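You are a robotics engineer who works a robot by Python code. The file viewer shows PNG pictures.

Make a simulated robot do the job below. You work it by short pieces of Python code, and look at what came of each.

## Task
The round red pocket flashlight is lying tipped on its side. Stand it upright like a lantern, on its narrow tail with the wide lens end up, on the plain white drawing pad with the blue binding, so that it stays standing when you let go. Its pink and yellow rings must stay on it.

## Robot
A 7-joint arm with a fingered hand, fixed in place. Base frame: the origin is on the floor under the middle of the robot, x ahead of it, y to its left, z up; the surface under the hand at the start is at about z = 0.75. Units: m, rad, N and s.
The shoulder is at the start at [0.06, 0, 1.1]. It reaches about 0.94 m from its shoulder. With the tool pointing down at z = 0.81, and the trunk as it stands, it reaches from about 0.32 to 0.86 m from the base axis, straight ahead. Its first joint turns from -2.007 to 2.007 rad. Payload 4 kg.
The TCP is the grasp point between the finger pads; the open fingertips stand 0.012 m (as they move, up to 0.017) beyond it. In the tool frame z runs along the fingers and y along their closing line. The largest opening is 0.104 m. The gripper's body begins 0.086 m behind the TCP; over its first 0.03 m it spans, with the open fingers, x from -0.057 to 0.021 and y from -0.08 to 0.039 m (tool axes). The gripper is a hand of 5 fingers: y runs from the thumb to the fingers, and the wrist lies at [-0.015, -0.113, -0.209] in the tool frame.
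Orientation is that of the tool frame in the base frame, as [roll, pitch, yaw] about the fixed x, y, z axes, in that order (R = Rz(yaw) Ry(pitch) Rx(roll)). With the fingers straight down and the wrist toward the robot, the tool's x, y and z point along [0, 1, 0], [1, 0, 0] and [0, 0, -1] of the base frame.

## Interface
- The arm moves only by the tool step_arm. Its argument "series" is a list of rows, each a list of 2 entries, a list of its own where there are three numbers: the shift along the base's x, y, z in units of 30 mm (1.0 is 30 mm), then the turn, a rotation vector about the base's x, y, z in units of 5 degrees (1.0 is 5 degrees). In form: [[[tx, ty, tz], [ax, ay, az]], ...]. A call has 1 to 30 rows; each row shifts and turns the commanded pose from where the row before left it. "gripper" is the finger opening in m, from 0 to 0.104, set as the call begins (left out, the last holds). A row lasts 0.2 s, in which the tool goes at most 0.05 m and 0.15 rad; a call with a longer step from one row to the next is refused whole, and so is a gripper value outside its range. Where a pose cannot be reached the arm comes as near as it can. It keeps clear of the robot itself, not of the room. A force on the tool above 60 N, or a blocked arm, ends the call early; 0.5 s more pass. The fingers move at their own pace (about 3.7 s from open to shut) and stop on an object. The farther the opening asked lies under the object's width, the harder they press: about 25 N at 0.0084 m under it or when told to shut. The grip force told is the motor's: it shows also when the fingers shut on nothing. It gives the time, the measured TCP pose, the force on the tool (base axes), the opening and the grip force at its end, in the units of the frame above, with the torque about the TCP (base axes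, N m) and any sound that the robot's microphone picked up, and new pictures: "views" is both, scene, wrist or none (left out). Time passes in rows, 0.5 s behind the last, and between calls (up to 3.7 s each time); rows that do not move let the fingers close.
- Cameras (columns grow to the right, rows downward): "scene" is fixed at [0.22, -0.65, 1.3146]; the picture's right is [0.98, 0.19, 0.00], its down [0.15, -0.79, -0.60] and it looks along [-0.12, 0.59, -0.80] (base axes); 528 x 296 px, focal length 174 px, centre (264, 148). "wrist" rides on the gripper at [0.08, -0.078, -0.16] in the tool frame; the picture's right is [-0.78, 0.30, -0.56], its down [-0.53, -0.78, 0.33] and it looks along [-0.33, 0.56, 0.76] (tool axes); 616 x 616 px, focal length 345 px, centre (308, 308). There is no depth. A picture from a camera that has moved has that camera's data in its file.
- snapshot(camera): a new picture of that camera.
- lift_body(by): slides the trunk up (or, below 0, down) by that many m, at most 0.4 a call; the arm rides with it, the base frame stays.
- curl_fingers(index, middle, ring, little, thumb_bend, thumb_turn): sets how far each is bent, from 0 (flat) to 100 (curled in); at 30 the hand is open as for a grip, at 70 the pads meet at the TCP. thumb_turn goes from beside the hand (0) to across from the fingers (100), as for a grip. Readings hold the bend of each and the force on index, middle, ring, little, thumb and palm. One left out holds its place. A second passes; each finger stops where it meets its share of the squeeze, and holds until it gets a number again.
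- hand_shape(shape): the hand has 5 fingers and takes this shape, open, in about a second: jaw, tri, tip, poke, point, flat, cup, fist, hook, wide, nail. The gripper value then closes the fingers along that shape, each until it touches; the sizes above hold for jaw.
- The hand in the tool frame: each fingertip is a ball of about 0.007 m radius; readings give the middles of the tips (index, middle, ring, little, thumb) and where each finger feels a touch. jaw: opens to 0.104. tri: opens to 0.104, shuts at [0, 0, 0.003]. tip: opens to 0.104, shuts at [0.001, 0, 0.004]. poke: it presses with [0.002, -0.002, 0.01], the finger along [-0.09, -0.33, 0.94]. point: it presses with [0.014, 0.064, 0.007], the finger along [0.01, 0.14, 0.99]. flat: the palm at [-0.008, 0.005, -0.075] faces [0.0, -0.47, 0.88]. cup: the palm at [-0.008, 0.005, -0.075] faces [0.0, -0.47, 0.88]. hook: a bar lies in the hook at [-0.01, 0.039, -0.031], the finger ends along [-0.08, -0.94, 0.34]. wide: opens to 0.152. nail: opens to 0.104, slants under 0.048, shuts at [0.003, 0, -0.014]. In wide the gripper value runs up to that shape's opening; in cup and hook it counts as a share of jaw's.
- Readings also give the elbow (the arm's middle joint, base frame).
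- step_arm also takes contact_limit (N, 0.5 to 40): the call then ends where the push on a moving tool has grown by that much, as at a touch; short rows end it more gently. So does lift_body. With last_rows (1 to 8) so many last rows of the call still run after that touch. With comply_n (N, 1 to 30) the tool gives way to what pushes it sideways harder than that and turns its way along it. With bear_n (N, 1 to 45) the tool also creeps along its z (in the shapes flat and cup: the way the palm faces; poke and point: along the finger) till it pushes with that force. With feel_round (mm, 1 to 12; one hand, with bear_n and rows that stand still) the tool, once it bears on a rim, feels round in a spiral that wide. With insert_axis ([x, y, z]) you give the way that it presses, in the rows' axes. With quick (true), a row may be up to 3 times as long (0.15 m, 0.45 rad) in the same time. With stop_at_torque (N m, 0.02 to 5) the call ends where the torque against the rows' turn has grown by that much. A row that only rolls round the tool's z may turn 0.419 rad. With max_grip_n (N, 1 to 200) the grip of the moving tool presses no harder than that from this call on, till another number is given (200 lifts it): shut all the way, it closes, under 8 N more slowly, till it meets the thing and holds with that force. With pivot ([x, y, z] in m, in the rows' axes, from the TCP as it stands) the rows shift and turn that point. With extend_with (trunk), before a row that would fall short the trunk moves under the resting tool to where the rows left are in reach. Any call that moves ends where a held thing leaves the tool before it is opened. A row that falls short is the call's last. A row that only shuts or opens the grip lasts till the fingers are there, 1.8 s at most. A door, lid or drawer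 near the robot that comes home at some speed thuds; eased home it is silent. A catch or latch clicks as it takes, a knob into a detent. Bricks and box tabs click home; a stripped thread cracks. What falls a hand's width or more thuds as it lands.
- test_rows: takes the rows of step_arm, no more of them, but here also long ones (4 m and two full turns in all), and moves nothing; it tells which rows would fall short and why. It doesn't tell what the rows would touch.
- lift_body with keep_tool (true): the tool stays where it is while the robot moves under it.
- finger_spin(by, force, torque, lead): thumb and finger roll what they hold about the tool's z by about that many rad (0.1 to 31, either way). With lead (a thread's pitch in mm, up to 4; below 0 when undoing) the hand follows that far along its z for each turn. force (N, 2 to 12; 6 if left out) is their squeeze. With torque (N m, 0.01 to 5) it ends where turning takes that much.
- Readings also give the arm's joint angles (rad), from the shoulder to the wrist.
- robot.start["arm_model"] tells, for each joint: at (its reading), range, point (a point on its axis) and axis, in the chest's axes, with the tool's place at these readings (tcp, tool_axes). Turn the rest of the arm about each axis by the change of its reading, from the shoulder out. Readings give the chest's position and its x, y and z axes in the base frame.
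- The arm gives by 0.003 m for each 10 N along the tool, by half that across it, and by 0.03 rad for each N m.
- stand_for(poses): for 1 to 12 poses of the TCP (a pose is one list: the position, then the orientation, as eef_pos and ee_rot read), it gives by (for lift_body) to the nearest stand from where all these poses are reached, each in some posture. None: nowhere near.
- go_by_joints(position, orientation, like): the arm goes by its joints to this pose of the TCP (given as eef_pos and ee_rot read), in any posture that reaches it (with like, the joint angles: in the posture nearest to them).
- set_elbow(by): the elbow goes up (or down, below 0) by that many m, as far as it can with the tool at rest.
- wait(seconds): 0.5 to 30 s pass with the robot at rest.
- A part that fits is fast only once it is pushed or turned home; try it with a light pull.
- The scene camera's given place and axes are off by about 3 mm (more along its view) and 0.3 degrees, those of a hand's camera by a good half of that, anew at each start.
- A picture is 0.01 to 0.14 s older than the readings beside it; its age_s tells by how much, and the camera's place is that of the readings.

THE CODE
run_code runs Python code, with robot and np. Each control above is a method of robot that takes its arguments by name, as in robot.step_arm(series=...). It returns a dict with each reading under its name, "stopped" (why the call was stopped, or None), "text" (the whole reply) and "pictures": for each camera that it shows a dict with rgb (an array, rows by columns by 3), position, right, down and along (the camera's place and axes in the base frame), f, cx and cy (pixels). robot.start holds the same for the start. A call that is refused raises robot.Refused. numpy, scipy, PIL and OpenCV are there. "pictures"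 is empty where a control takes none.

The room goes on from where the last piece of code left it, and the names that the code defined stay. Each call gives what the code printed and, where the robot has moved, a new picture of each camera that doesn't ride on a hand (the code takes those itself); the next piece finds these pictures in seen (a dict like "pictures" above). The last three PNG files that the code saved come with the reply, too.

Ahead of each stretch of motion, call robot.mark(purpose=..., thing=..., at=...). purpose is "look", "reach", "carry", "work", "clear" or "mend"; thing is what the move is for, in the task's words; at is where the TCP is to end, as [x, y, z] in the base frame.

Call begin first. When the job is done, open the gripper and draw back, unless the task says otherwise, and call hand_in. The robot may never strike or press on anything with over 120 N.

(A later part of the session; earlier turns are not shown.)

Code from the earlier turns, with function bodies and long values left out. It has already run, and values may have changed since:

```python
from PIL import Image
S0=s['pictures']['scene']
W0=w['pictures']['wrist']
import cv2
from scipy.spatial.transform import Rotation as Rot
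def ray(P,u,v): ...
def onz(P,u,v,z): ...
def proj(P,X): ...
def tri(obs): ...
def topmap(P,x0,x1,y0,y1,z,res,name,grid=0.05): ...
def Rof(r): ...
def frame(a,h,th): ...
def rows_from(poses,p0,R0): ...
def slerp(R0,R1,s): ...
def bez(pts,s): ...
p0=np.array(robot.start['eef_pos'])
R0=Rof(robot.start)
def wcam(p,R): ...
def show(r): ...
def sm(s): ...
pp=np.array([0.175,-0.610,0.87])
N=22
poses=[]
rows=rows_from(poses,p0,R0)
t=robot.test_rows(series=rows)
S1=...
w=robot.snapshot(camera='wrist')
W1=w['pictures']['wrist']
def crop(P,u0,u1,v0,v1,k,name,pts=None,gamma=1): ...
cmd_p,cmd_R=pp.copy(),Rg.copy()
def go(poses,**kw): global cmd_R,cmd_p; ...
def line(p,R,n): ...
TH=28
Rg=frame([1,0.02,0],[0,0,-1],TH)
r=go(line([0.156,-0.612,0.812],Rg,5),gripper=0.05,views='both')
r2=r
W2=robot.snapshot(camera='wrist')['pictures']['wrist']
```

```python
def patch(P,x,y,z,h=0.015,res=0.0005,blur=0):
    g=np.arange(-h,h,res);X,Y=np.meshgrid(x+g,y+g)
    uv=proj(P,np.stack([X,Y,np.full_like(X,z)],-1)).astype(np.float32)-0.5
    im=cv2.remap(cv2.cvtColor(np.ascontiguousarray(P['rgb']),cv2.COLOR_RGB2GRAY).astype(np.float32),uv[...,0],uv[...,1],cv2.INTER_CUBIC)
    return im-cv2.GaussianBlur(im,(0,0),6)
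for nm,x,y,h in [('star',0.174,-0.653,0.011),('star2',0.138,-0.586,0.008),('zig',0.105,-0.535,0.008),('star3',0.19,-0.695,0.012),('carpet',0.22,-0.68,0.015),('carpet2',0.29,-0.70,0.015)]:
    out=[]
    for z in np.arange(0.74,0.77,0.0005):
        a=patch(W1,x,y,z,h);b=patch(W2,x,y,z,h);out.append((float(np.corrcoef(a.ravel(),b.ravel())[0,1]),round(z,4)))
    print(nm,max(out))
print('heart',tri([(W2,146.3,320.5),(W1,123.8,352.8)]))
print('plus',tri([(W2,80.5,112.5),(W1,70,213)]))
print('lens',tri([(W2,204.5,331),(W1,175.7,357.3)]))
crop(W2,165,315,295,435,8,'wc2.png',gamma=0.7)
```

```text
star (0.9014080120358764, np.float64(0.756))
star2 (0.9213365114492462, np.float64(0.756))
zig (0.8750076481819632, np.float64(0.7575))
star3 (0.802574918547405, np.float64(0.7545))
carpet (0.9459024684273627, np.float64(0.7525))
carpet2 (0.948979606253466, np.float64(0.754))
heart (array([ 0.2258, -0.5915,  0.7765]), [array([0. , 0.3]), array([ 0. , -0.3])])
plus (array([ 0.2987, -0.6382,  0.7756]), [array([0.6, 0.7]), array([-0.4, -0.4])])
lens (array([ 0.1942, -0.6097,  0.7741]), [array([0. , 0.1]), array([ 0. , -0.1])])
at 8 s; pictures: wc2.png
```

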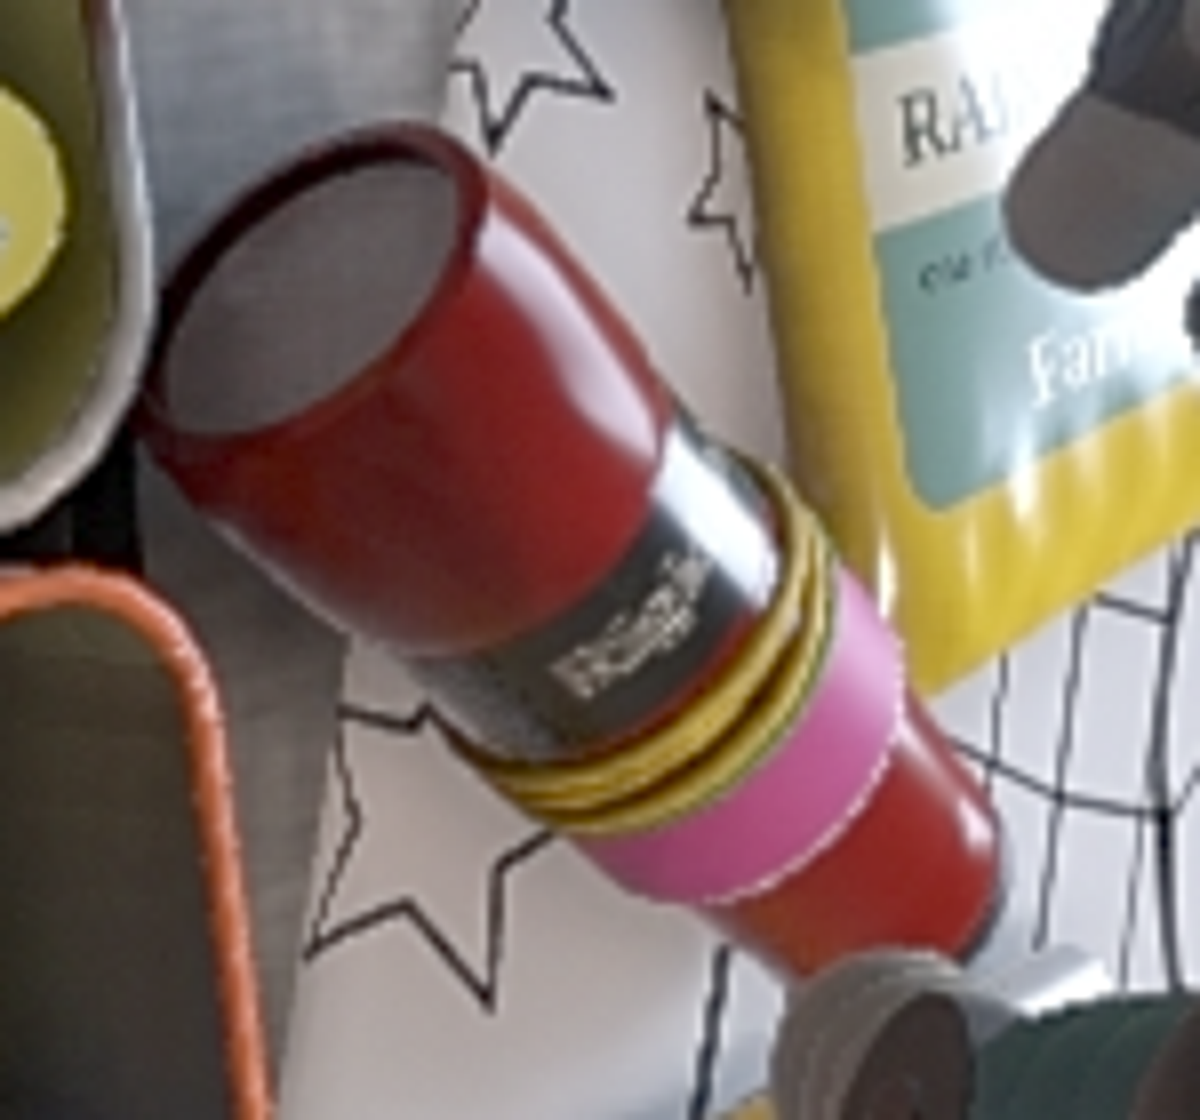

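```python
from scipy.optimize import least_squares
def cv(pts,u0,v0,k=8): return np.array(pts,float)/k+[u0,v0]
obs={'lens':[(W1,cv([(175,385),(200,418),(290,385),(370,290),(402,200),(370,178),(290,220),(215,300)],140,320)),(W2,cv([(155,390),(200,435),(300,415),(400,345),(470,240),(460,165),(400,145),(300,185),(200,280)],165,295))],
'dark':[(W1,cv([(400,590),(450,582),(520,520),(575,440),(605,360)],140,320)),(W2,cv([(410,655),(490,648),(570,600),(640,520),(675,410)],165,295))],
'pink':[(W1,cv([(640,778),(690,785),(760,735),(820,660),(848,580),(840,535)],140,320)),(W2,cv([(650,897),(720,900),(800,855),(870,780),(903,690),(893,635)],165,295))],
'tail':[(W1,cv([(830,872),(870,870),(920,830),(960,770),(970,715)],140,320)),(W2,cv([(965,945),(992,890),(997,840)],165,295))]}
def circ(c,a,r,n=720):
    e1=np.cross(a,[0.3,1,0.1]);e1/=np.linalg.norm(e1);e2=np.cross(a,e1);t=np.linspace(0,2*np.pi,n+1)[:,None]
    return c+r*(np.cos(t)*e1+np.sin(t)*e2)
def cdist(P,C,pts):
    q=proj(P,C);A=q[:-1];D=q[1:]-A;out=[]
    for p in pts:
        t=np.clip(((p-A)*D).sum(1)/(D*D).sum(1),0,1);d=np.linalg.norm(A+D*t[:,None]-p,axis=1);i=d.argmin()
        out.append(d[i]*np.sign(D[i,0]*(p-A[i])[1]-D[i,1]*(p-A[i])[0]))
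    return out
def unpack(x):
    c=x[:3];a=np.array([1,x[3],x[4]]);a/=np.linalg.norm(a)
    return c,a,{'lens':(0,x[5]),'dark':(x[6],x[7]),'pink':(x[8],x[9]),'tail':(x[10],x[11])}
def res(x):
    c,a,m=unpack(x);o=[]
    for k,(s,rr) in m.items():
        for P,pts in obs[k]: o+=cdist(P,circ(c-a*s,a,rr),pts)
    return np.array(o)
f=least_squares(res,[0.194,-0.61,0.774,0.02,0,0.012,0.028,0.014,0.066,0.016,0.09,0.013],x_scale=[.001]*3+[.02]*2+[.001]*7,diff_step=None)
c,a,model=unpack(f.x);print(c,a,model,np.std(f.fun))
print(np.sqrt(np.diag(np.linalg.inv(f.jac.T@f.jac)))*0.4)
pts=np.vstack([circ(c-a*s,a,rr,90) for s,rr in model.values()])
crop(W2,165,315,295,435,8,'wc2.png',pts,0.7);crop(W1,140,290,320,460,8,'wc.png',pts,0.7);crop(S0,215,270,235,275,20,'sc.png',pts,0.7)
R2=Rof(r2);p2=np.array(r2['eef_pos']);tips=p2+np.array(r2['fingertips'])@R2.T;print(tips,proj(W2,tips)*2)
```

```text
[ 0.1921 -0.6115  0.7707] [ 0.9998 -0.0192  0.0057] {'lens': (0, np.float64(0.012802825344465592)), 'dark': (np.float64(0.024314542806461684), np.float64(0.014713164168039555)), 'pink': (np.float64(0.05991764515448514), np.float64(0.015132812169330486)), 'tail': (np.float64(0.08603429583802828), np.float64(0.011245428713185401))} 0.37969503783949854
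[0.0003 0.0002 0.0005 0.0043 0.0077 0.0001 0.0003 0.0003 0.0004 0.0002
 0.0006 0.0004]
[[ 0.1617 -0.642   0.8046]
 [ 0.1463 -0.6425  0.8135]
 [ 0.1589 -0.6029  0.8726]
 [ 0.1514 -0.602   0.8848]
 [ 0.1527 -0.5774  0.8097]] [[594.344  641.4396]
 [640.0072 670.3896]
 [796.4993 778.6486]
 [858.7208 803.5139]
 [543.9877 859.6576]]
at 8 s; pictures: wc2.png, wc.png, sc.png
```

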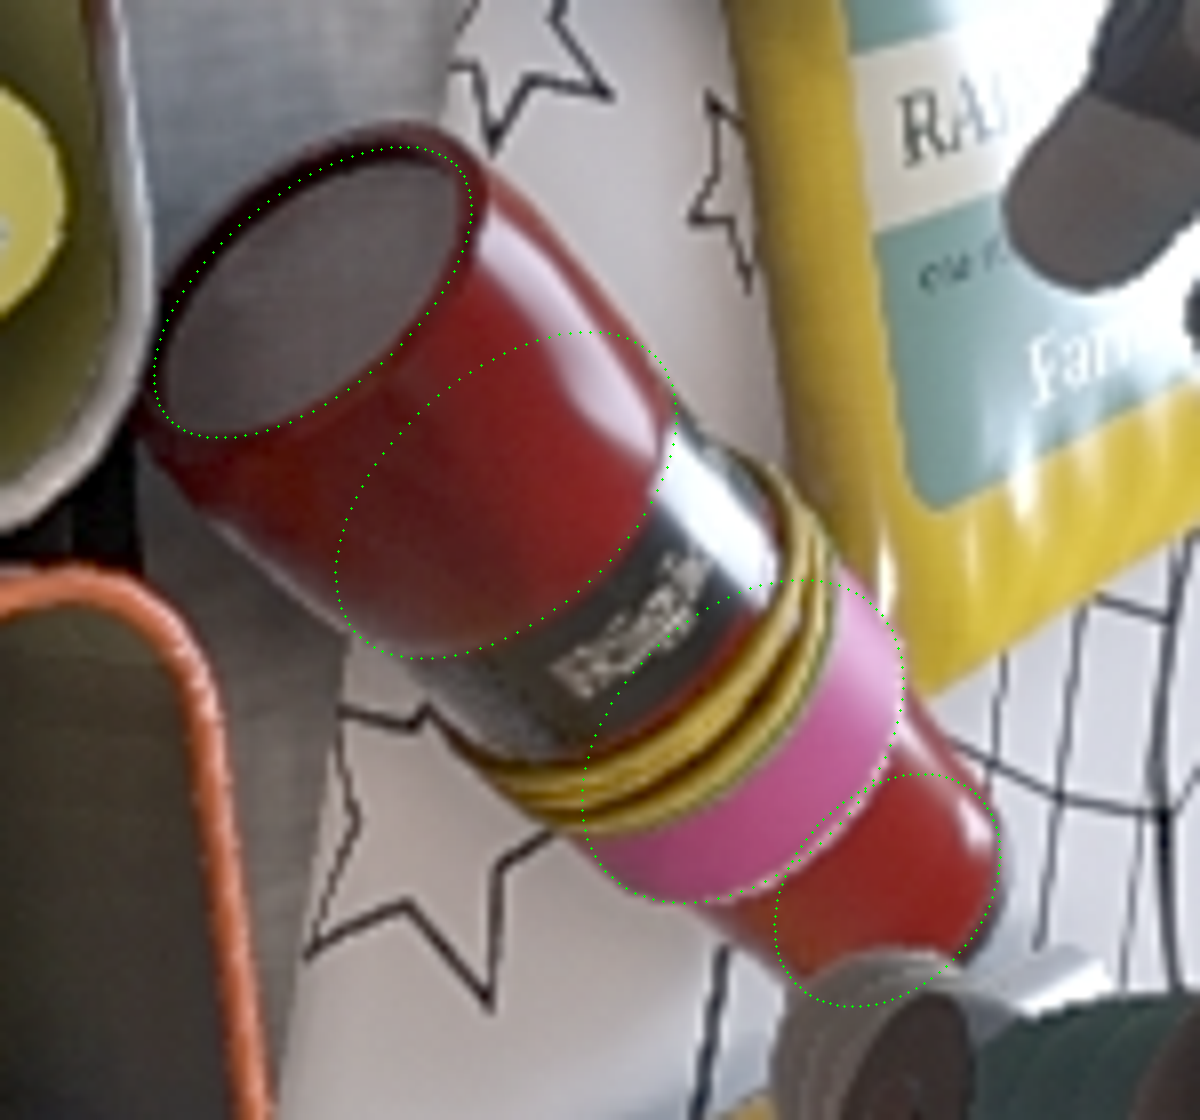

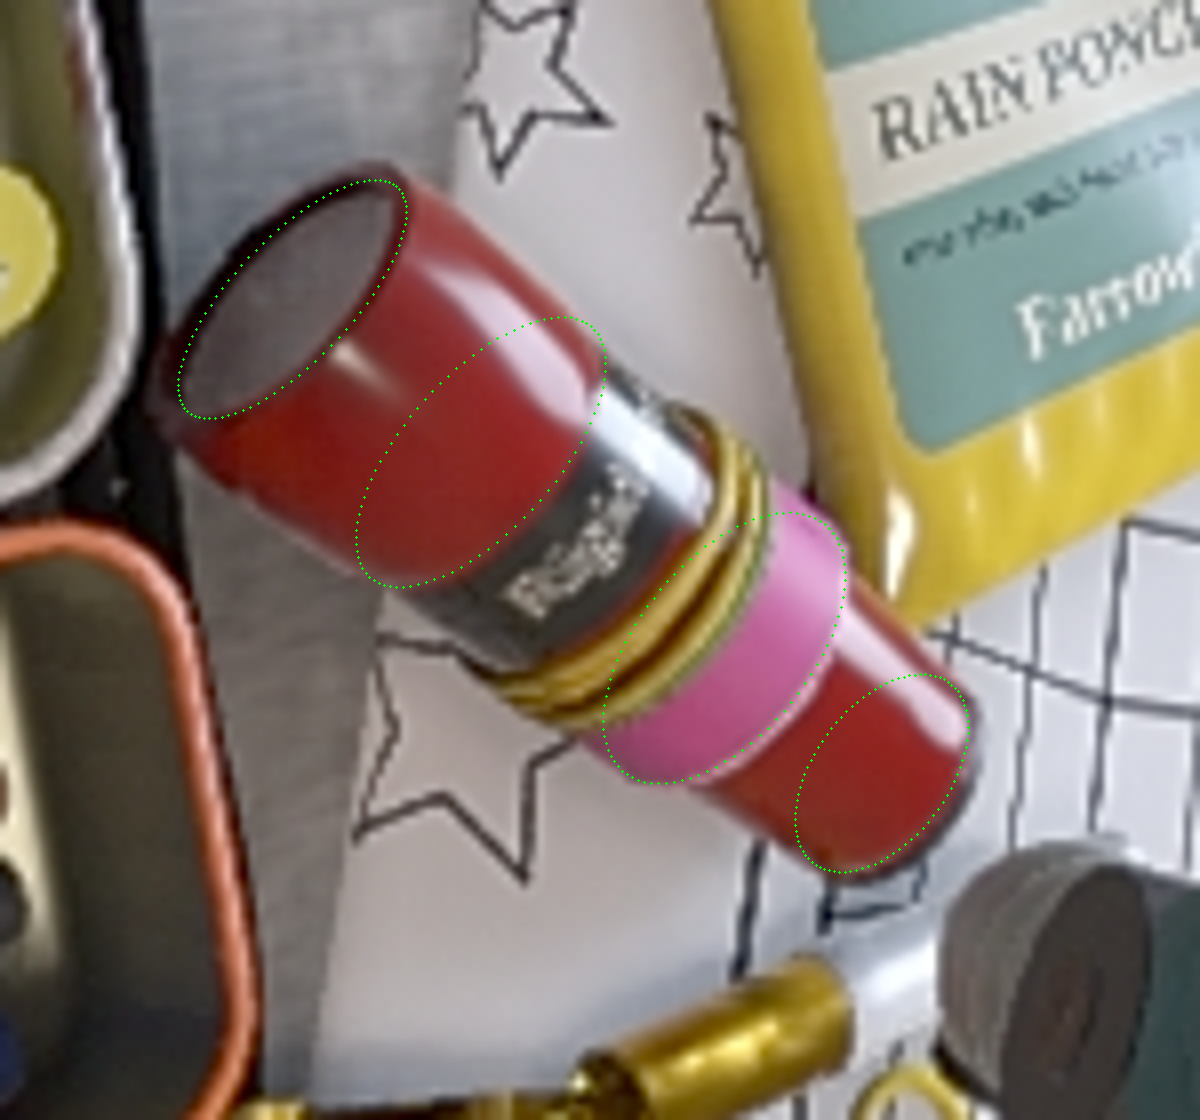

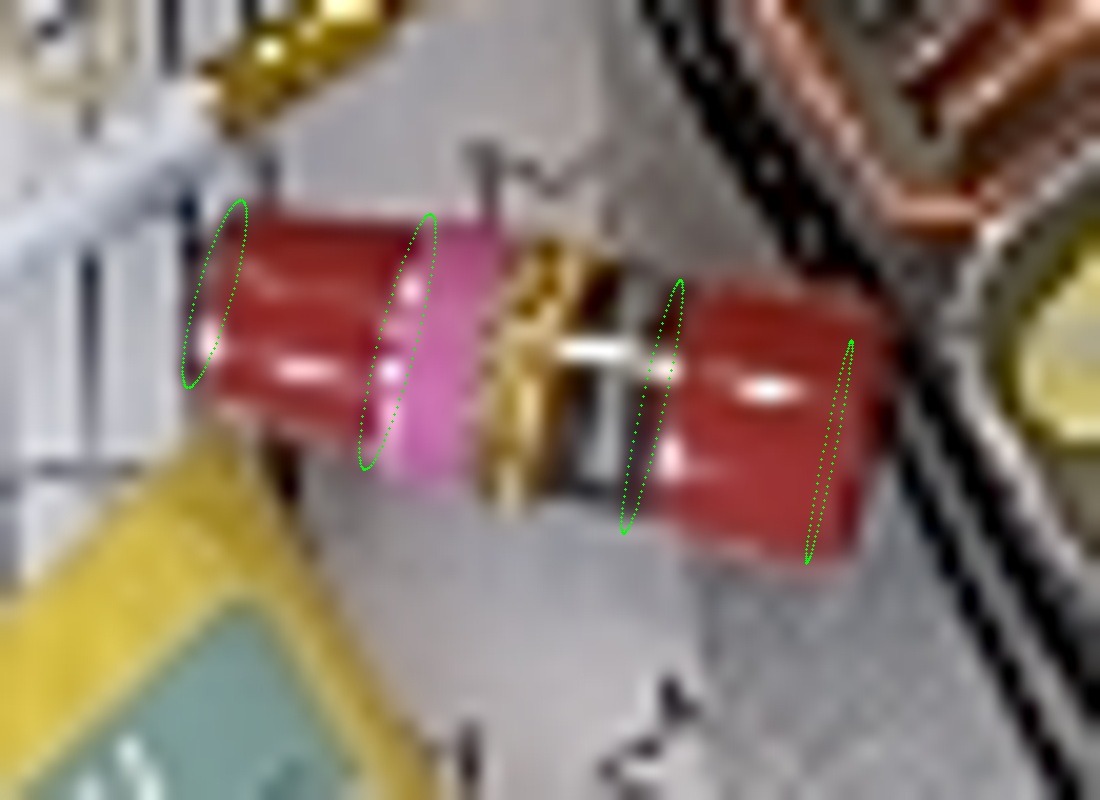

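```python
Rg=frame([1,0.0,0.01],[0,0,-1],TH)
robot.mark(purpose='reach',thing='red pocket flashlight',at=[0.149,-0.611,0.773])
r=go(line([0.1495,-0.6128,0.772],Rg,6),contact_limit=5);show(r)
if r['stopped'] is None and abs(r['eef_pos'][2]-0.773)<0.002 and abs(r['eef_pos'][1]+0.611)<0.003:
    r=go([(cmd_p,cmd_R)]*4,gripper=0.0,max_grip_n=12,views='wrist');show(r)
r3=r
W3=robot.snapshot(camera='wrist')['pictures']['wrist']
crop(W3,190,370,260,460,6,'wc.png',gamma=0.7)
```

```text
stopped None
time 10.2
eef_pos [0.1468, -0.6121, 0.7748]
ee_rot [3.139, 0.482, 0.007]
contact_force [1.0, -1.0, 0.8]
moment [0.02, -0.01, 0.01]
width 0.0491
grip_force 0.1
bend [51.0, 51.0, 95.0, 96.0, 52.0, 100.0]
finger forces [0.0, 0.1, 0.0, 0.1, 0.0, 0.1]
fingertips [[0.009, 0.0323, 0.0045], [-0.0088, 0.0324, 0.0039], [-0.0244, -0.007, -0.0546], [-0.0367, -0.0081, -0.0619], [0.0001, -0.0325, 0.0036]]
joint angles [0.698, 1.389, -0.909, 1.379, 0.569, 0.251, 0.065]
elbow [0.3236, -0.2194, 1.1617]
stopped None
time 12.4
eef_pos [0.1471, -0.6124, 0.7746]
ee_rot [3.139, 0.482, 0.007]
contact_force [0.1, -1.0, 1.6]
moment [-0.04, -0.04, -0.01]
width 0.0253
grip_force 7.5
bend [61.0, 61.0, 100.0, 100.0, 60.0, 100.0]
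finger forces [4.9, 2.9, 0.0, 0.1, 7.3, 0.0]
fingertips [[0.009, 0.018, 0.0041], [-0.0088, 0.0188, 0.0028], [-0.0254, -0.0067, -0.0632], [-0.0356, -0.0066, -0.0676], [-0.0002, -0.0208, 0.0029]]
joint angles [0.698, 1.391, -0.908, 1.375, 0.569, 0.251, 0.065]
elbow [0.3236, -0.2194, 1.1617]
at 12 s; pictures: scene, wc.png
```

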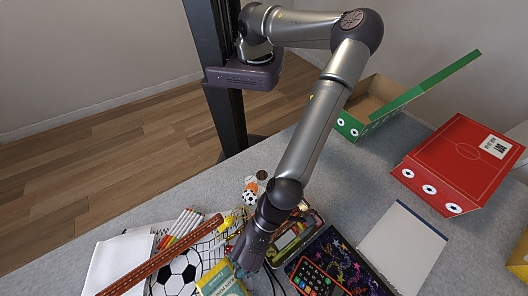

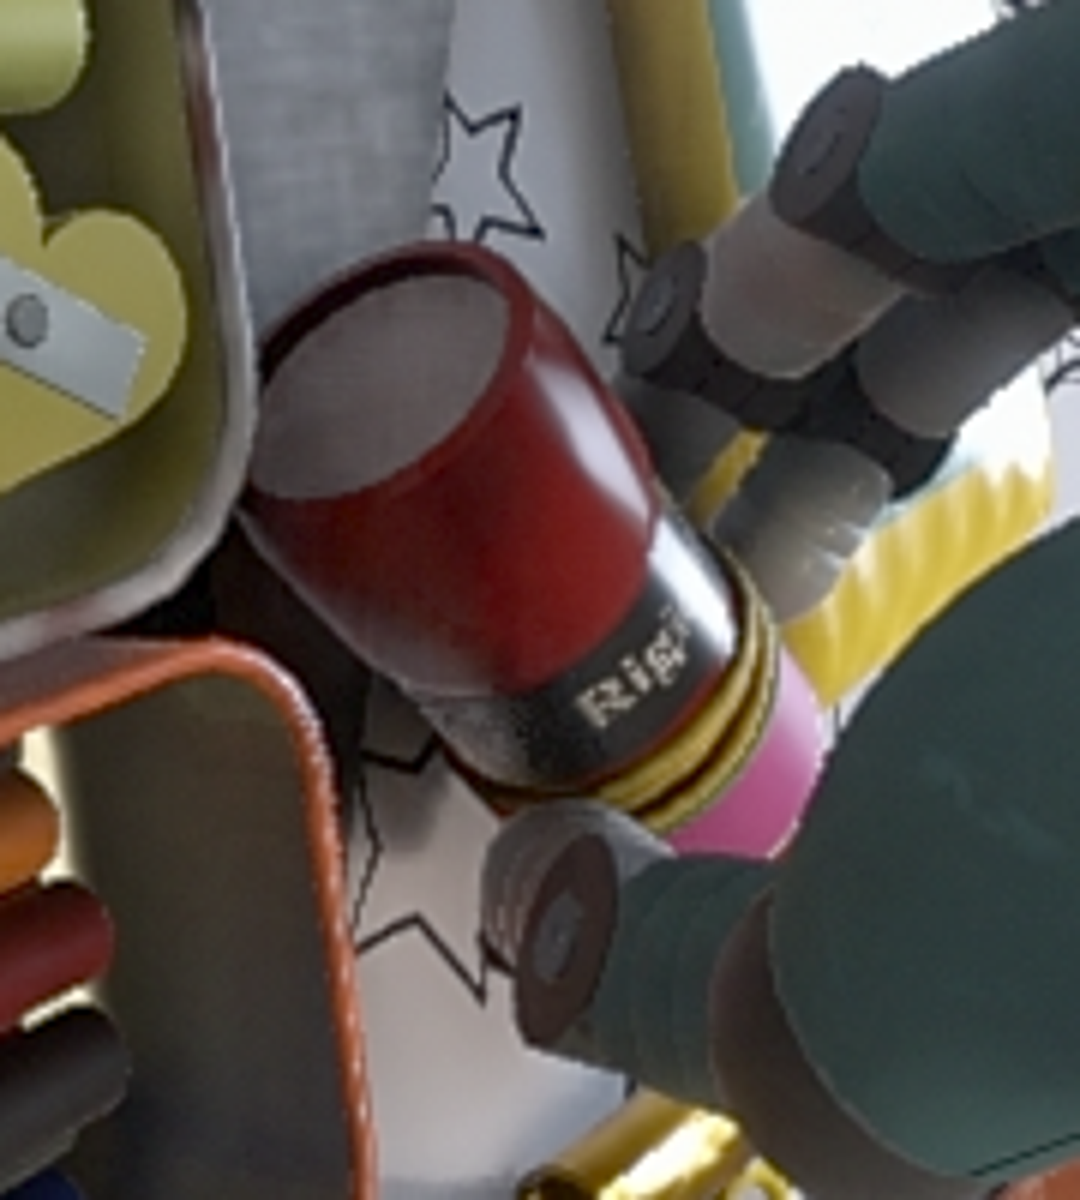

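```python
print(r3['text'])
o3={'lens':cv([(260,492),(320,497),(410,465),(480,390),(512,310),(490,270),(440,260),(350,290),(280,350)],190,260,6),
'dark':cv([(420,692),(500,695),(570,660),(630,590),(660,510)],190,260,6),
'pink':cv([(780,850),(826,735),(815,695)],190,260,6)}
def fitpose(P,o,c0,a0,model=model):
    e1=np.cross(a0,[0.3,1,0.1]);e1/=np.linalg.norm(e1);e2=np.cross(a0,e1)
    def un(x):
        a=a0+e1*x[3]+e2*x[4];return c0+x[:3],a/np.linalg.norm(a)
    def rs(x):
        c,a=un(x);out=[]
        for k,pts in o.items(): out+=cdist(P,circ(c-a*model[k][0],a,model[k][1]),pts)
        return out
    f=least_squares(rs,np.zeros(5),x_scale=[.001]*3+[.02]*2);print('rms',np.std(f.fun));return un(f.x)
c3,a3=fitpose(W3,o3,c,a);print(c3,a3)
R3=Rof(r3);p3=np.array(r3['eef_pos']);tips=p3+np.array(r3['fingertips'])@R3.T
for t in tips[[0,1,4]]:
    s=(t-c3)@a3;print(t,s,t-c3-s*a3,np.linalg.norm(t-c3-s*a3))
cT=R3.T@(c3-p3);aT=R3.T@a3;print(cT,aT)
pts=np.vstack([circ(c3-a3*s,a3,rr,90) for s,rr in model.values()]+[tips])
crop(W3,190,370,260,460,6,'wc.png',pts,gamma=0.7)
topmap(S1,0.3,0.9,-0.7,-0.2,0.76,0.0005,'map.png',0.05)
crop(S1,340,470,185,296,8,'sc.png')
```

```text
time: 12.4
eef_pos: [0.1471, -0.6124, 0.7746]
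ee_rot: [3.139, 0.482, 0.007]
contact_force: [0.1, -1.0, 1.6]
mean force: [0.07, -0.14, 0.72]
moment: [-0.04, -0.04, -0.01]
width: 0.0253
grip_force: 7.5
shape: tri
bend: [61.0, 61.0, 100.0, 100.0, 60.0, 100.0]
finger forces: [4.9, 2.9, 0.0, 0.1, 7.3, 0.0]
fingertips: [[0.009, 0.018, 0.0041], [-0.0088, 0.0188, 0.0028], [-0.0254, -0.0067, -0.0632], [-0.0356, -0.0066, -0.0676], [-0.0002, -0.0208, 0.0029]]
touch: [[0.0067, 0.0152, 0.0055], [-0.0075, 0.0142, 0.0051], -, -, [0.0005, -0.0164, 0.0029]]
joint angles: [0.698, 1.391, -0.908, 1.375, 0.569, 0.251, 0.065]
elbow: [0.3236, -0.2194, 1.1617]
joints allow a turn about the tool's z of: [1.571, -2.094]
trunk travel left (down, up): [-0.68, 0.31]
chest position: [0.0014, -0.0017, 1.0995]
chest axes: [[1.0, 0.0, -0.0011], [0.0, 1.0, 0.0011], [0.0011, -0.0011, 1.0]]
rms 0.39438787210352966
[ 0.1921 -0.6116  0.7695] [ 0.9978 -0.0662 -0.0091]
[ 0.1533 -0.6304  0.7668] -0.03741738382855545 [-0.0014 -0.0213 -0.003 ] 0.021524602207840433
[ 0.1382 -0.6313  0.7762] -0.052572178094195836 [-0.0015 -0.0232  0.0062] 0.024043495096419825
[ 0.1454 -0.5916  0.7721] -0.047927479877262646 [0.0011 0.0168 0.0021] 0.016960978152275326
[ 0.0422 -0.0005 -0.0164] [ 0.8879  0.0744 -0.454 ]
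at 12 s; pictures: wc.png, map.png, sc.png
```

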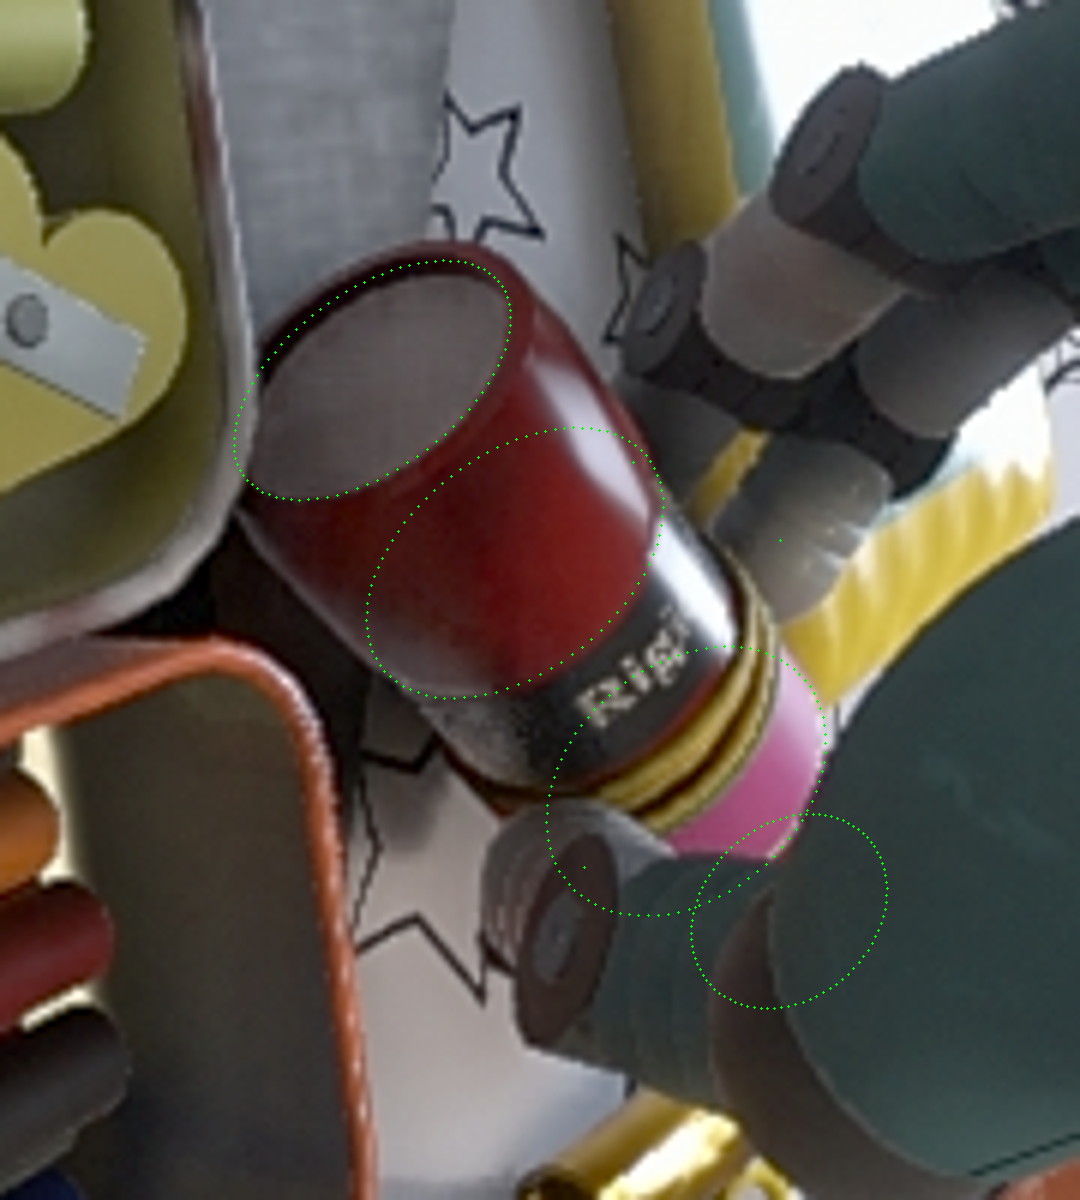

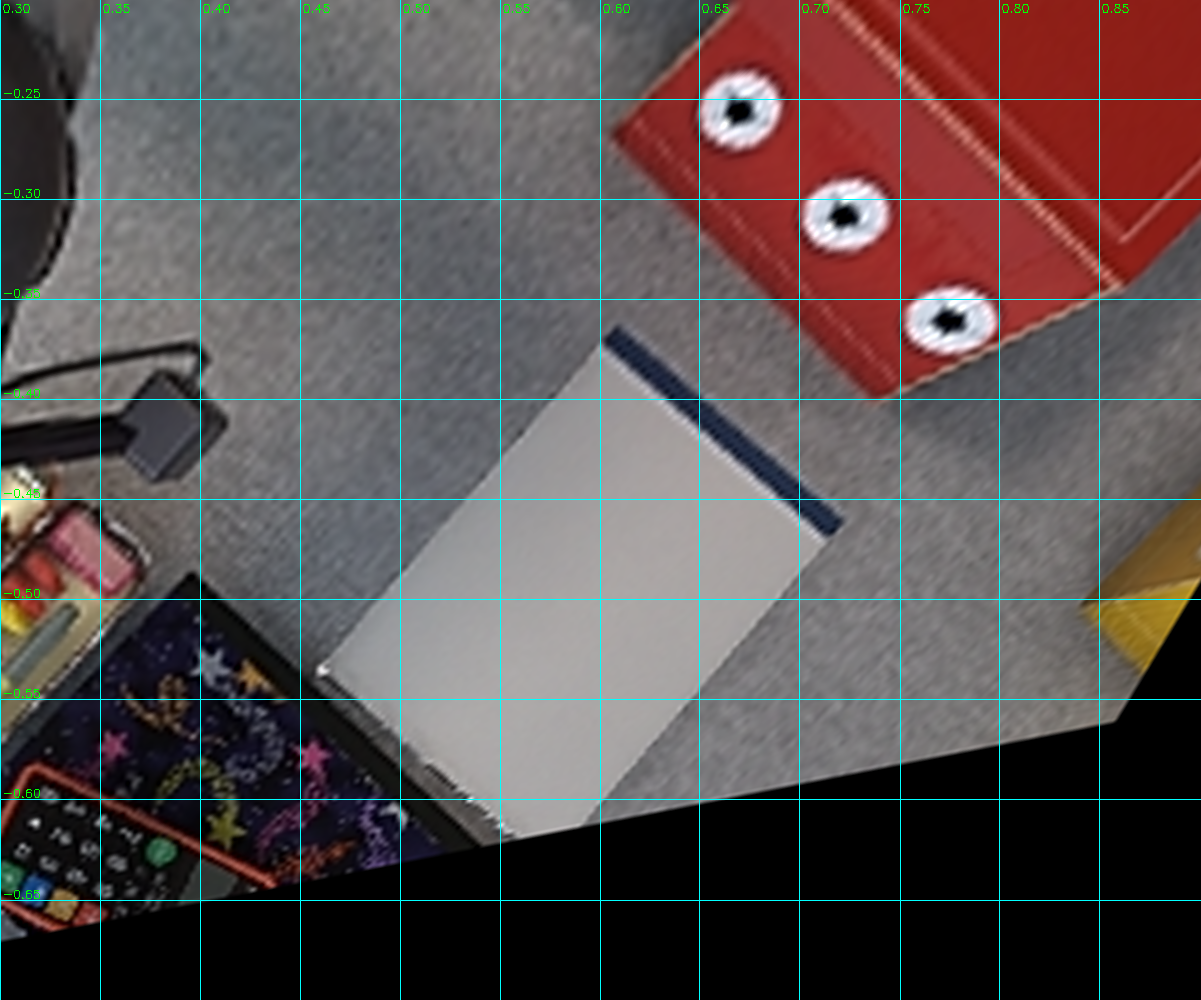

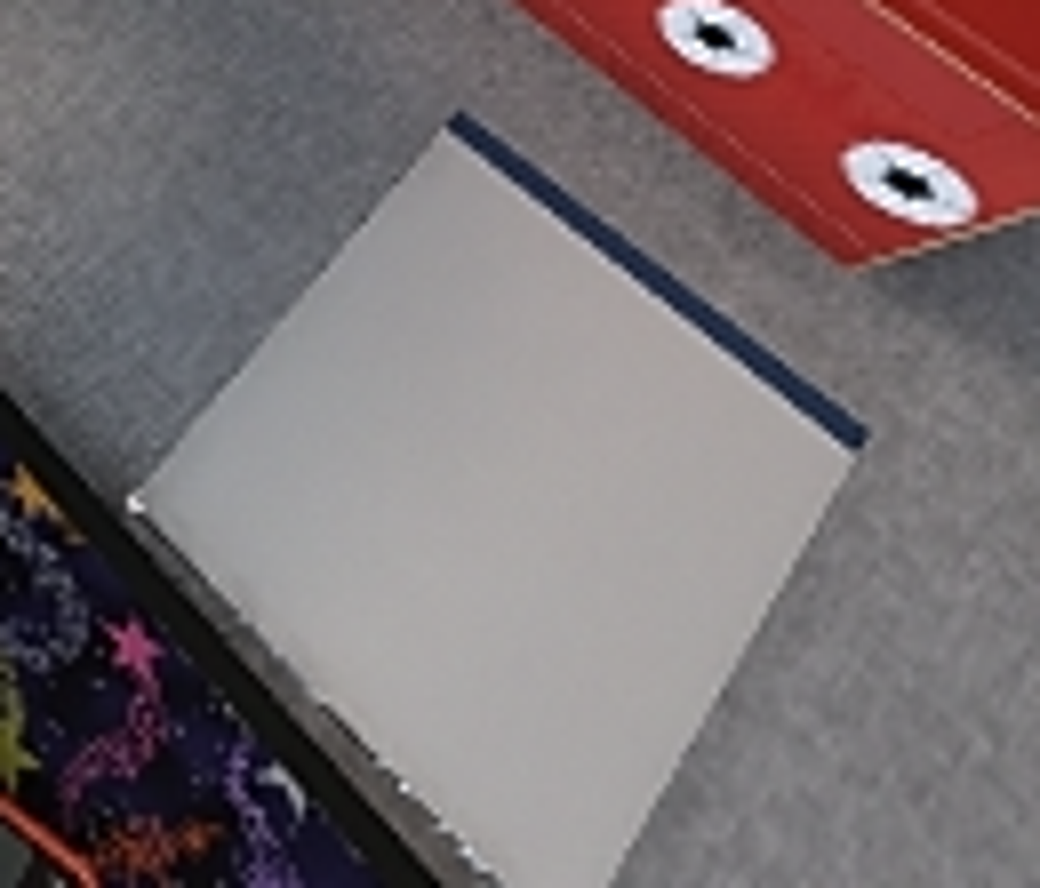

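```python
az=np.radians(-8);h=np.array([np.cos(az),np.sin(az),0])
Rp=frame([0,0,1],h,TH)
def upright(R,aT,k=1.0):
    v=R@aT;ax=np.cross(v,[0,0,1]);n=np.linalg.norm(ax)
    return Rot.from_rotvec(ax/n*np.arcsin(n)*k).as_matrix()@R
Rp=upright(Rp,aT,0.6)
pa=np.array([0.583,-0.498,0.84])
N=26;poses=[]
for i in range(1,N+1):
    t=i/N;s=0.25*t+0.75*sm(t)
    u=np.clip((t-0.13)/0.85,0,1)
    poses.append((bez([cmd_p,cmd_p+[-0.003,0,0.11],cmd_p+[0.10,0.03,0.16],pa+[-0.05,-0.012,0.08],pa],s),slerp(cmd_R,Rp,0.4*u+0.6*sm(u))))
rows=rows_from(poses,cmd_p,cmd_R)
print(max(np.linalg.norm(r[0]) for r in rows)*0.03,max(np.linalg.norm(r[1]) for r in rows)*np.radians(5))
print(np.array([p for p,R in poses[:8]]))
t=robot.test_rows(series=rows);print(t['text'])
if t['text'].startswith('every row'):
    robot.mark(purpose='carry',thing='red pocket flashlight',at=[0.583,-0.498,0.803])
    r=go(poses,views='both');print(r['text']);r4=r
    W4=robot.snapshot(camera='wrist')['pictures']['wrist'];S4=r['pictures']['scene']
    Image.fromarray(W4['rgb']).resize((1232,1232),Image.LANCZOS).save('w.png')
    R4=Rof(r);p4=np.array(r['eef_pos'])
    pts=np.vstack([circ(p4+R4@(cT-aT*s),R4@aT,rr,90) for s,rr in model.values()])
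    crop(W4,210,360,280,430,8,'wc.png',pts,gamma=0.7)
    crop(S4,350,440,190,270,12,'sc.png',pts[::3],gamma=0.8)
```

```text
0.03484053134956596 0.09246363960702973
[[ 0.1495 -0.6128  0.7776]
 [ 0.1498 -0.6126  0.7857]
 [ 0.1509 -0.6122  0.7957]
 [ 0.1534 -0.6114  0.8073]
 [ 0.1577 -0.6101  0.8198]
 [ 0.1646 -0.6081  0.8329]
 [ 0.1744 -0.6053  0.8459]
 [ 0.1878 -0.6015  0.8584]]
every row is in reach
fingertips at the last pose, as now bent (base frame): [[0.586, -0.516, 0.849], [0.577, -0.515, 0.833], [0.515, -0.479, 0.848], [0.505, -0.478, 0.841], [0.587, -0.476, 0.839]]
time: 18.2
eef_pos: [0.581, -0.4967, 0.8421]
ee_rot: [3.038, -1.09, -0.049]
contact_force: [-0.5, 0.2, 0.1]
moment: [-0.03, -0.02, -0.01]
width: 0.0249
grip_force: 11.7
shape: tri
bend: [61.0, 61.0, 100.0, 100.0, 60.0, 100.0]
finger forces: [7.1, 3.7, 0.0, 0.0, 10.3, 0.0]
fingertips: [[0.009, 0.018, 0.0041], [-0.0087, 0.019, 0.0038], [-0.0246, -0.0041, -0.0648], [-0.0368, -0.0058, -0.0701], [0.0001, -0.0203, 0.0034]]
touch: [[0.0089, 0.0155, 0.0035], [-0.0073, 0.0132, 0.0059], -, -, [-0.0001, -0.0157, 0.0032]]
joint angles: [1.239, 1.342, 0.656, 1.447, 0.065, -0.766, 0.52]
elbow: [0.1715, -0.3236, 1.1759]
joints allow a turn about the tool's z of: [3.84, -5.411]
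trunk travel left (down, up): [-0.68, 0.31]
chest position: [0.0015, -0.0018, 1.0994]
chest axes: [[1.0, 0.0, -0.0012], [0.0, 1.0, 0.0013], [0.0012, -0.0013, 1.0]]
at 18 s; pictures: scene, w.png, wc.png, sc.png
```

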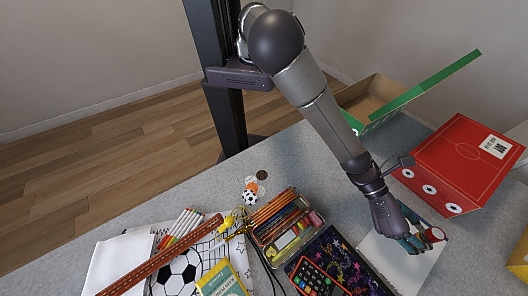

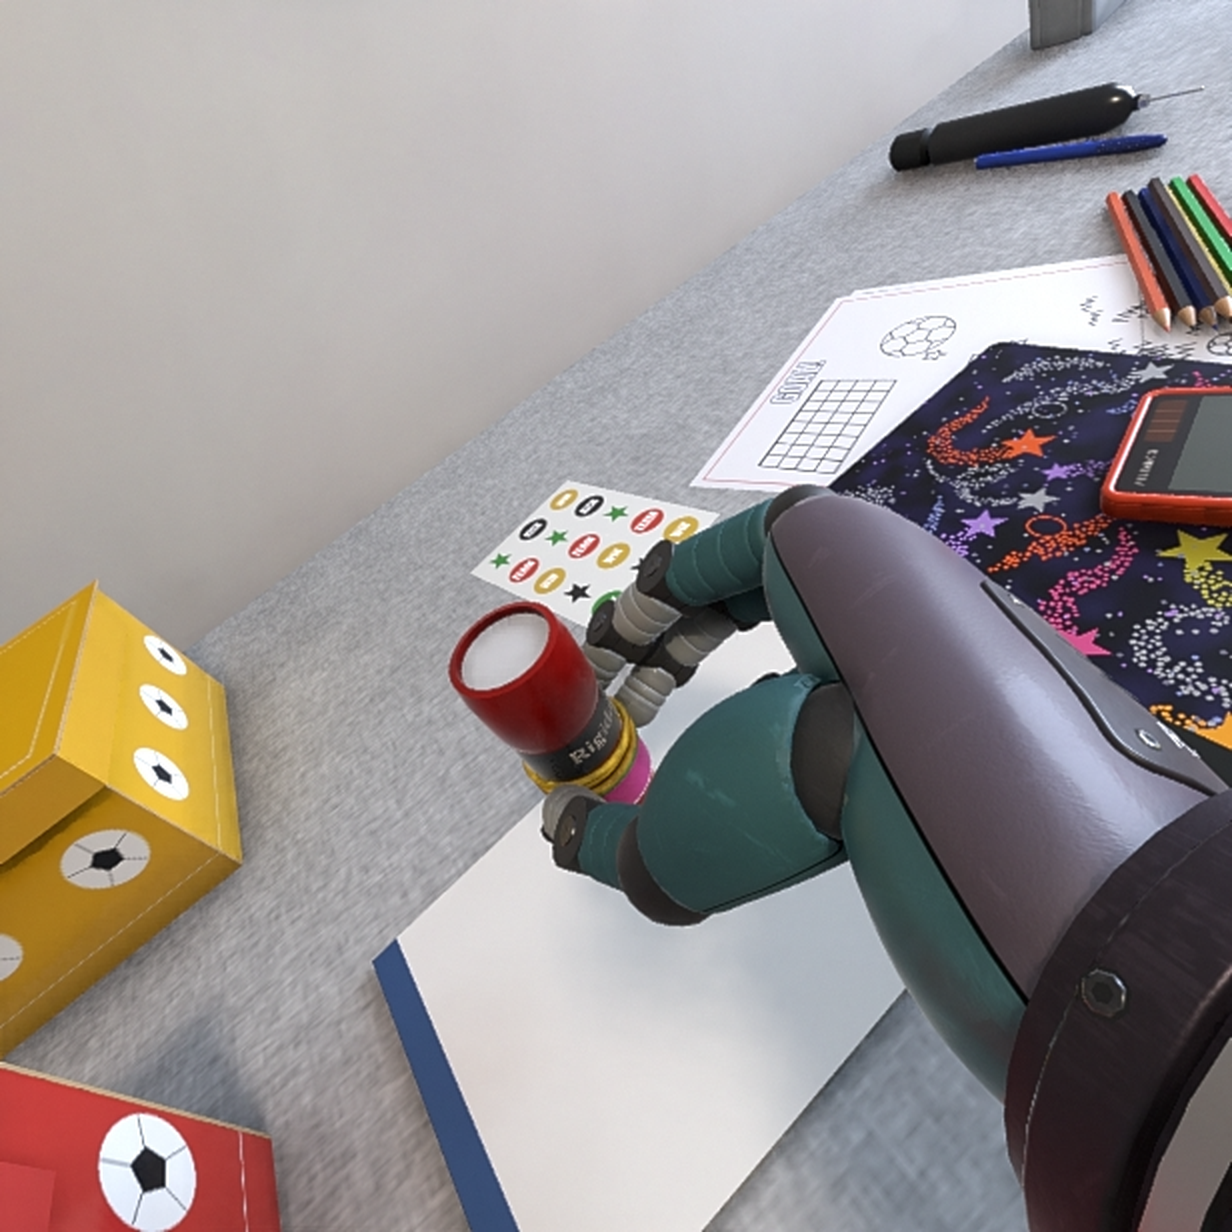

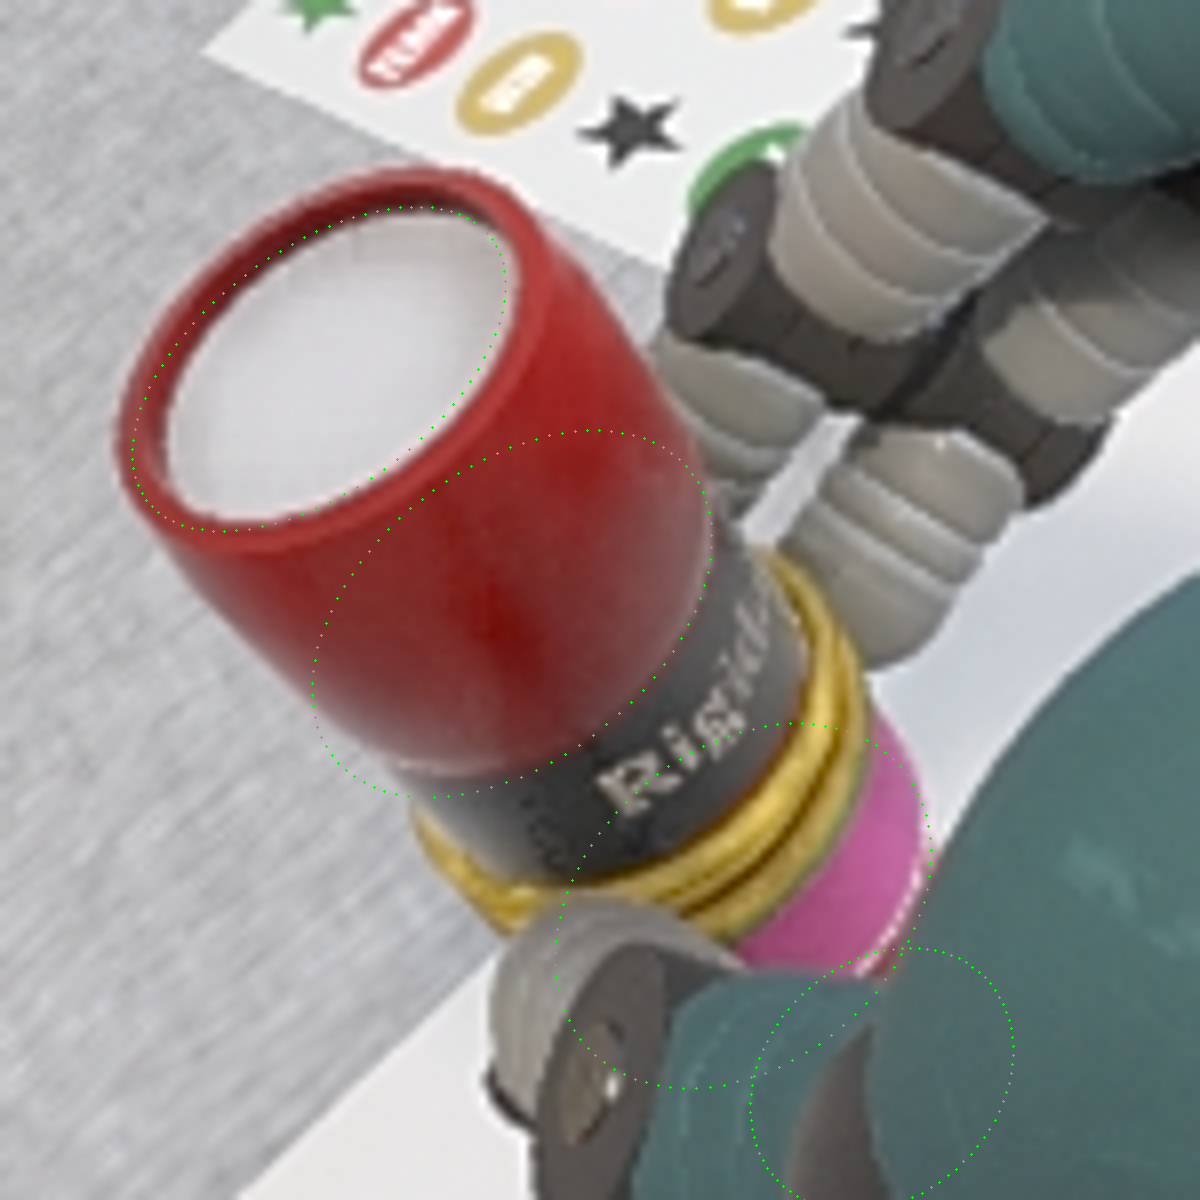

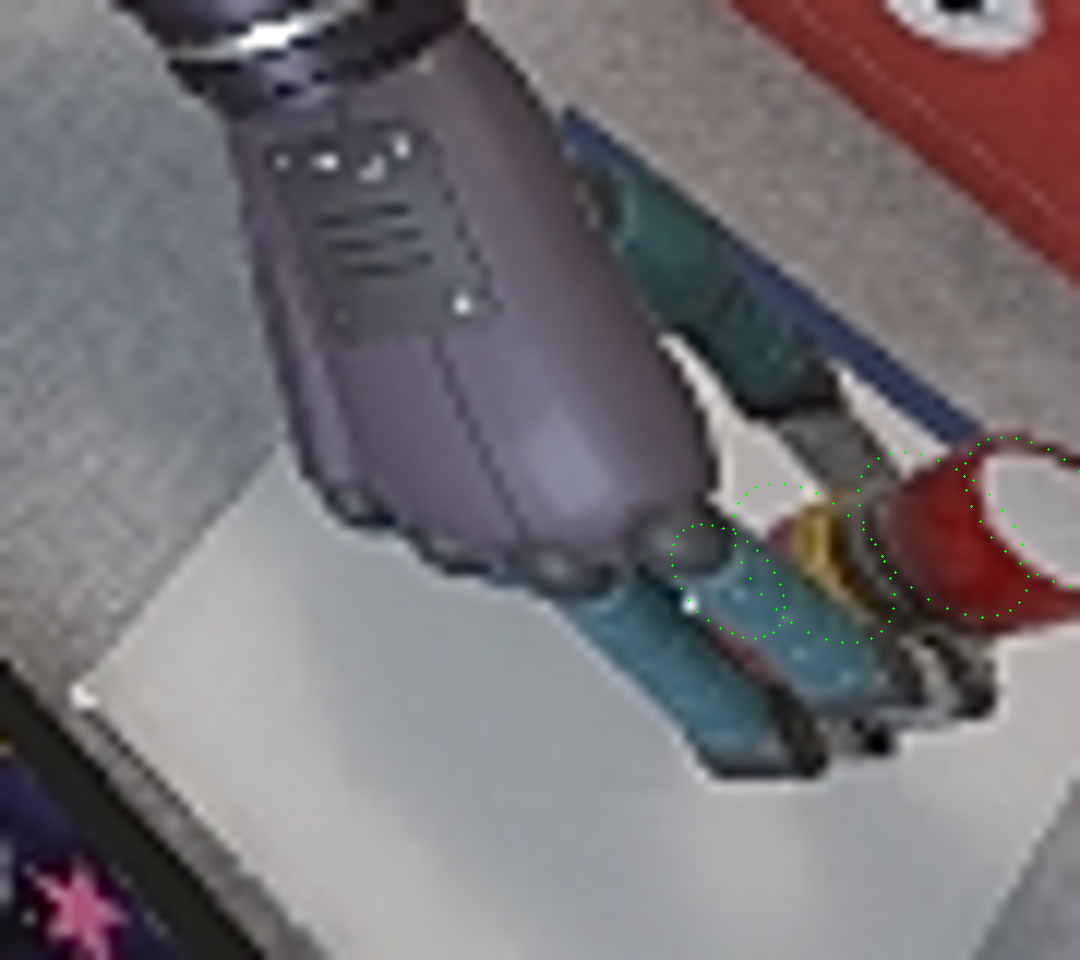

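```python
o4={'lens':cv([(157,450),(175,498),(240,520),(320,503),(400,462),(470,390),(510,320),(520,270),(495,212),(420,186),(340,205),(250,265),(185,350)],210,280),
'dark':cv([(400,770),(470,780),(540,760),(620,705),(680,630),(712,560),(718,510)],210,280),
'pink':cv([(865,970),(905,925),(926,860),(918,780),(880,715)],210,280)}
c4,a4=fitpose(W4,o4,p4+R4@cT,R4@aT);print(c4,a4,R4.T@a4,R4@aT)
print('lens only',fitpose(W4,{'lens':o4['lens']},c4,a4))
print('lens+dark',fitpose(W4,{k:o4[k] for k in('lens','dark')},c4,a4))
# joint fit of the model with all four wrist pictures
def un2(x):
    c,a,m=unpack(x[:12]);cc3=x[12:15];aa3=np.array([1,x[15],x[16]]);cc4=x[17:20];aa4=np.array([x[20],x[21],1])
    return m,cc3,aa3/np.linalg.norm(aa3),cc4,aa4/np.linalg.norm(aa4)
def res2(x):
    m,cc3,aa3,cc4,aa4=un2(x);o=list(res(x[:12]))
    for P,oo,cc,aa in((W3,o3,cc3,aa3),(W4,o4,cc4,aa4)):
        for k,pts in oo.items(): o+=cdist(P,circ(cc-aa*m[k][0],aa,m[k][1]),pts)
    return np.array(o)
f2=least_squares(res2,np.r_[f.x,c3,a3[1:],c4,a4[:2]],x_scale='jac');m2,cc3,aa3,cc4,aa4=un2(f2.x);print(unpack(f2.x[:12]),cc3,aa3,cc4,aa4,np.std(f2.fun))
pts=np.vstack([circ(cc4-aa4*s,aa4,rr,90) for s,rr in m2.values()])
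crop(W4,210,360,280,430,8,'wc.png',pts,gamma=0.7)
Sm=dict(S4);Sm['rgb']=np.mean([robot.snapshot(camera='scene')['pictures']['scene']['rgb'] for i in range(3)],0)
crop(Sm,395,455,215,260,20,'sc.png',pts[::2],gamma=0.7)
print('pad corner',tri([(W4,186.3,481),(S1,340+872/8,185+432/8)]),tri([(W4,198.5,470),(S1,340+858/8,185+453/8)]))
for z in(0.755,0.76,0.765):
    print(z,[onz(W4,u,v,z)[:2]@[0.76,-0.65] for u,v in((452,496),(351.5,615),(198.5,470),(271,399))],[onz(W0,u,v,z)[:2]@[0.76,-0.65] for u,v in((298,495),(345,615),(446,578),(390,452))])
```

```text
rms 0.4796782938866841
[ 0.5862 -0.4965  0.8863] [-0.0164 -0.0015  0.9999] [ 0.879   0.0516 -0.4741] [ 0.0021 -0.0272  0.9996]
rms 0.2131442536151251
lens only (array([ 0.5859, -0.4964,  0.8865]), array([0.0187, 0.0247, 0.9995]))
rms 0.4899718044958992
lens+dark (array([ 0.5861, -0.4964,  0.8864]), array([-0.0104, -0.0012,  0.9999]))
(array([ 0.1921, -0.6115,  0.7706]), array([ 0.9998, -0.0206,  0.0028]), {'lens': (0, np.float64(0.012828956577280419)), 'dark': (np.float64(0.024527248352544086), np.float64(0.014552276762208511)), 'pink': (np.float64(0.05980160633213409), np.float64(0.01512495989830069)), 'tail': (np.float64(0.08589514135155023), np.float64(0.011195895495355991))}) [ 0.1921 -0.6116  0.7695] [ 0.9976 -0.0679 -0.0111] [ 0.5862 -0.4965  0.8863] [-0.0146 -0.0032  0.9999] 0.4102483543408226
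pad corner (array([ 0.7238, -0.4597,  0.7558]), [array([-2.4, -0.3]), array([-0.9,  0.1])]) (array([ 0.7144, -0.4686,  0.7571]), [array([-2.7, -0.5]), array([-1. ,  0.1])])
0.755 [np.float64(0.6947945200483489), np.float64(0.6957378489593322), np.float64(0.8469721709899437), np.float64(0.8485547540810796)] [np.float64(0.6974928836204762), np.float64(0.6954712832793924), np.float64(0.8463941697842943), np.float64(0.8461846358342845)]
0.76 [np.float64(0.6933697930131706), np.float64(0.6942924891833189), np.float64(0.842218973899175), np.float64(0.8437669423120271)] [np.float64(0.6949640952484875), np.float64(0.6929708722283061), np.float64(0.8417752454470638), np.float64(0.8415686527372283)]
0.765 [np.float64(0.6919450659779924), np.float64(0.6928471294073054), np.float64(0.8374657768084063), np.float64(0.8389791305429746)] [np.float64(0.6924353068764988), np.float64(0.6904704611772197), np.float64(0.8371563211098334), np.float64(0.836952669640172)]
at 18 s; pictures: wc.png, sc.png
```

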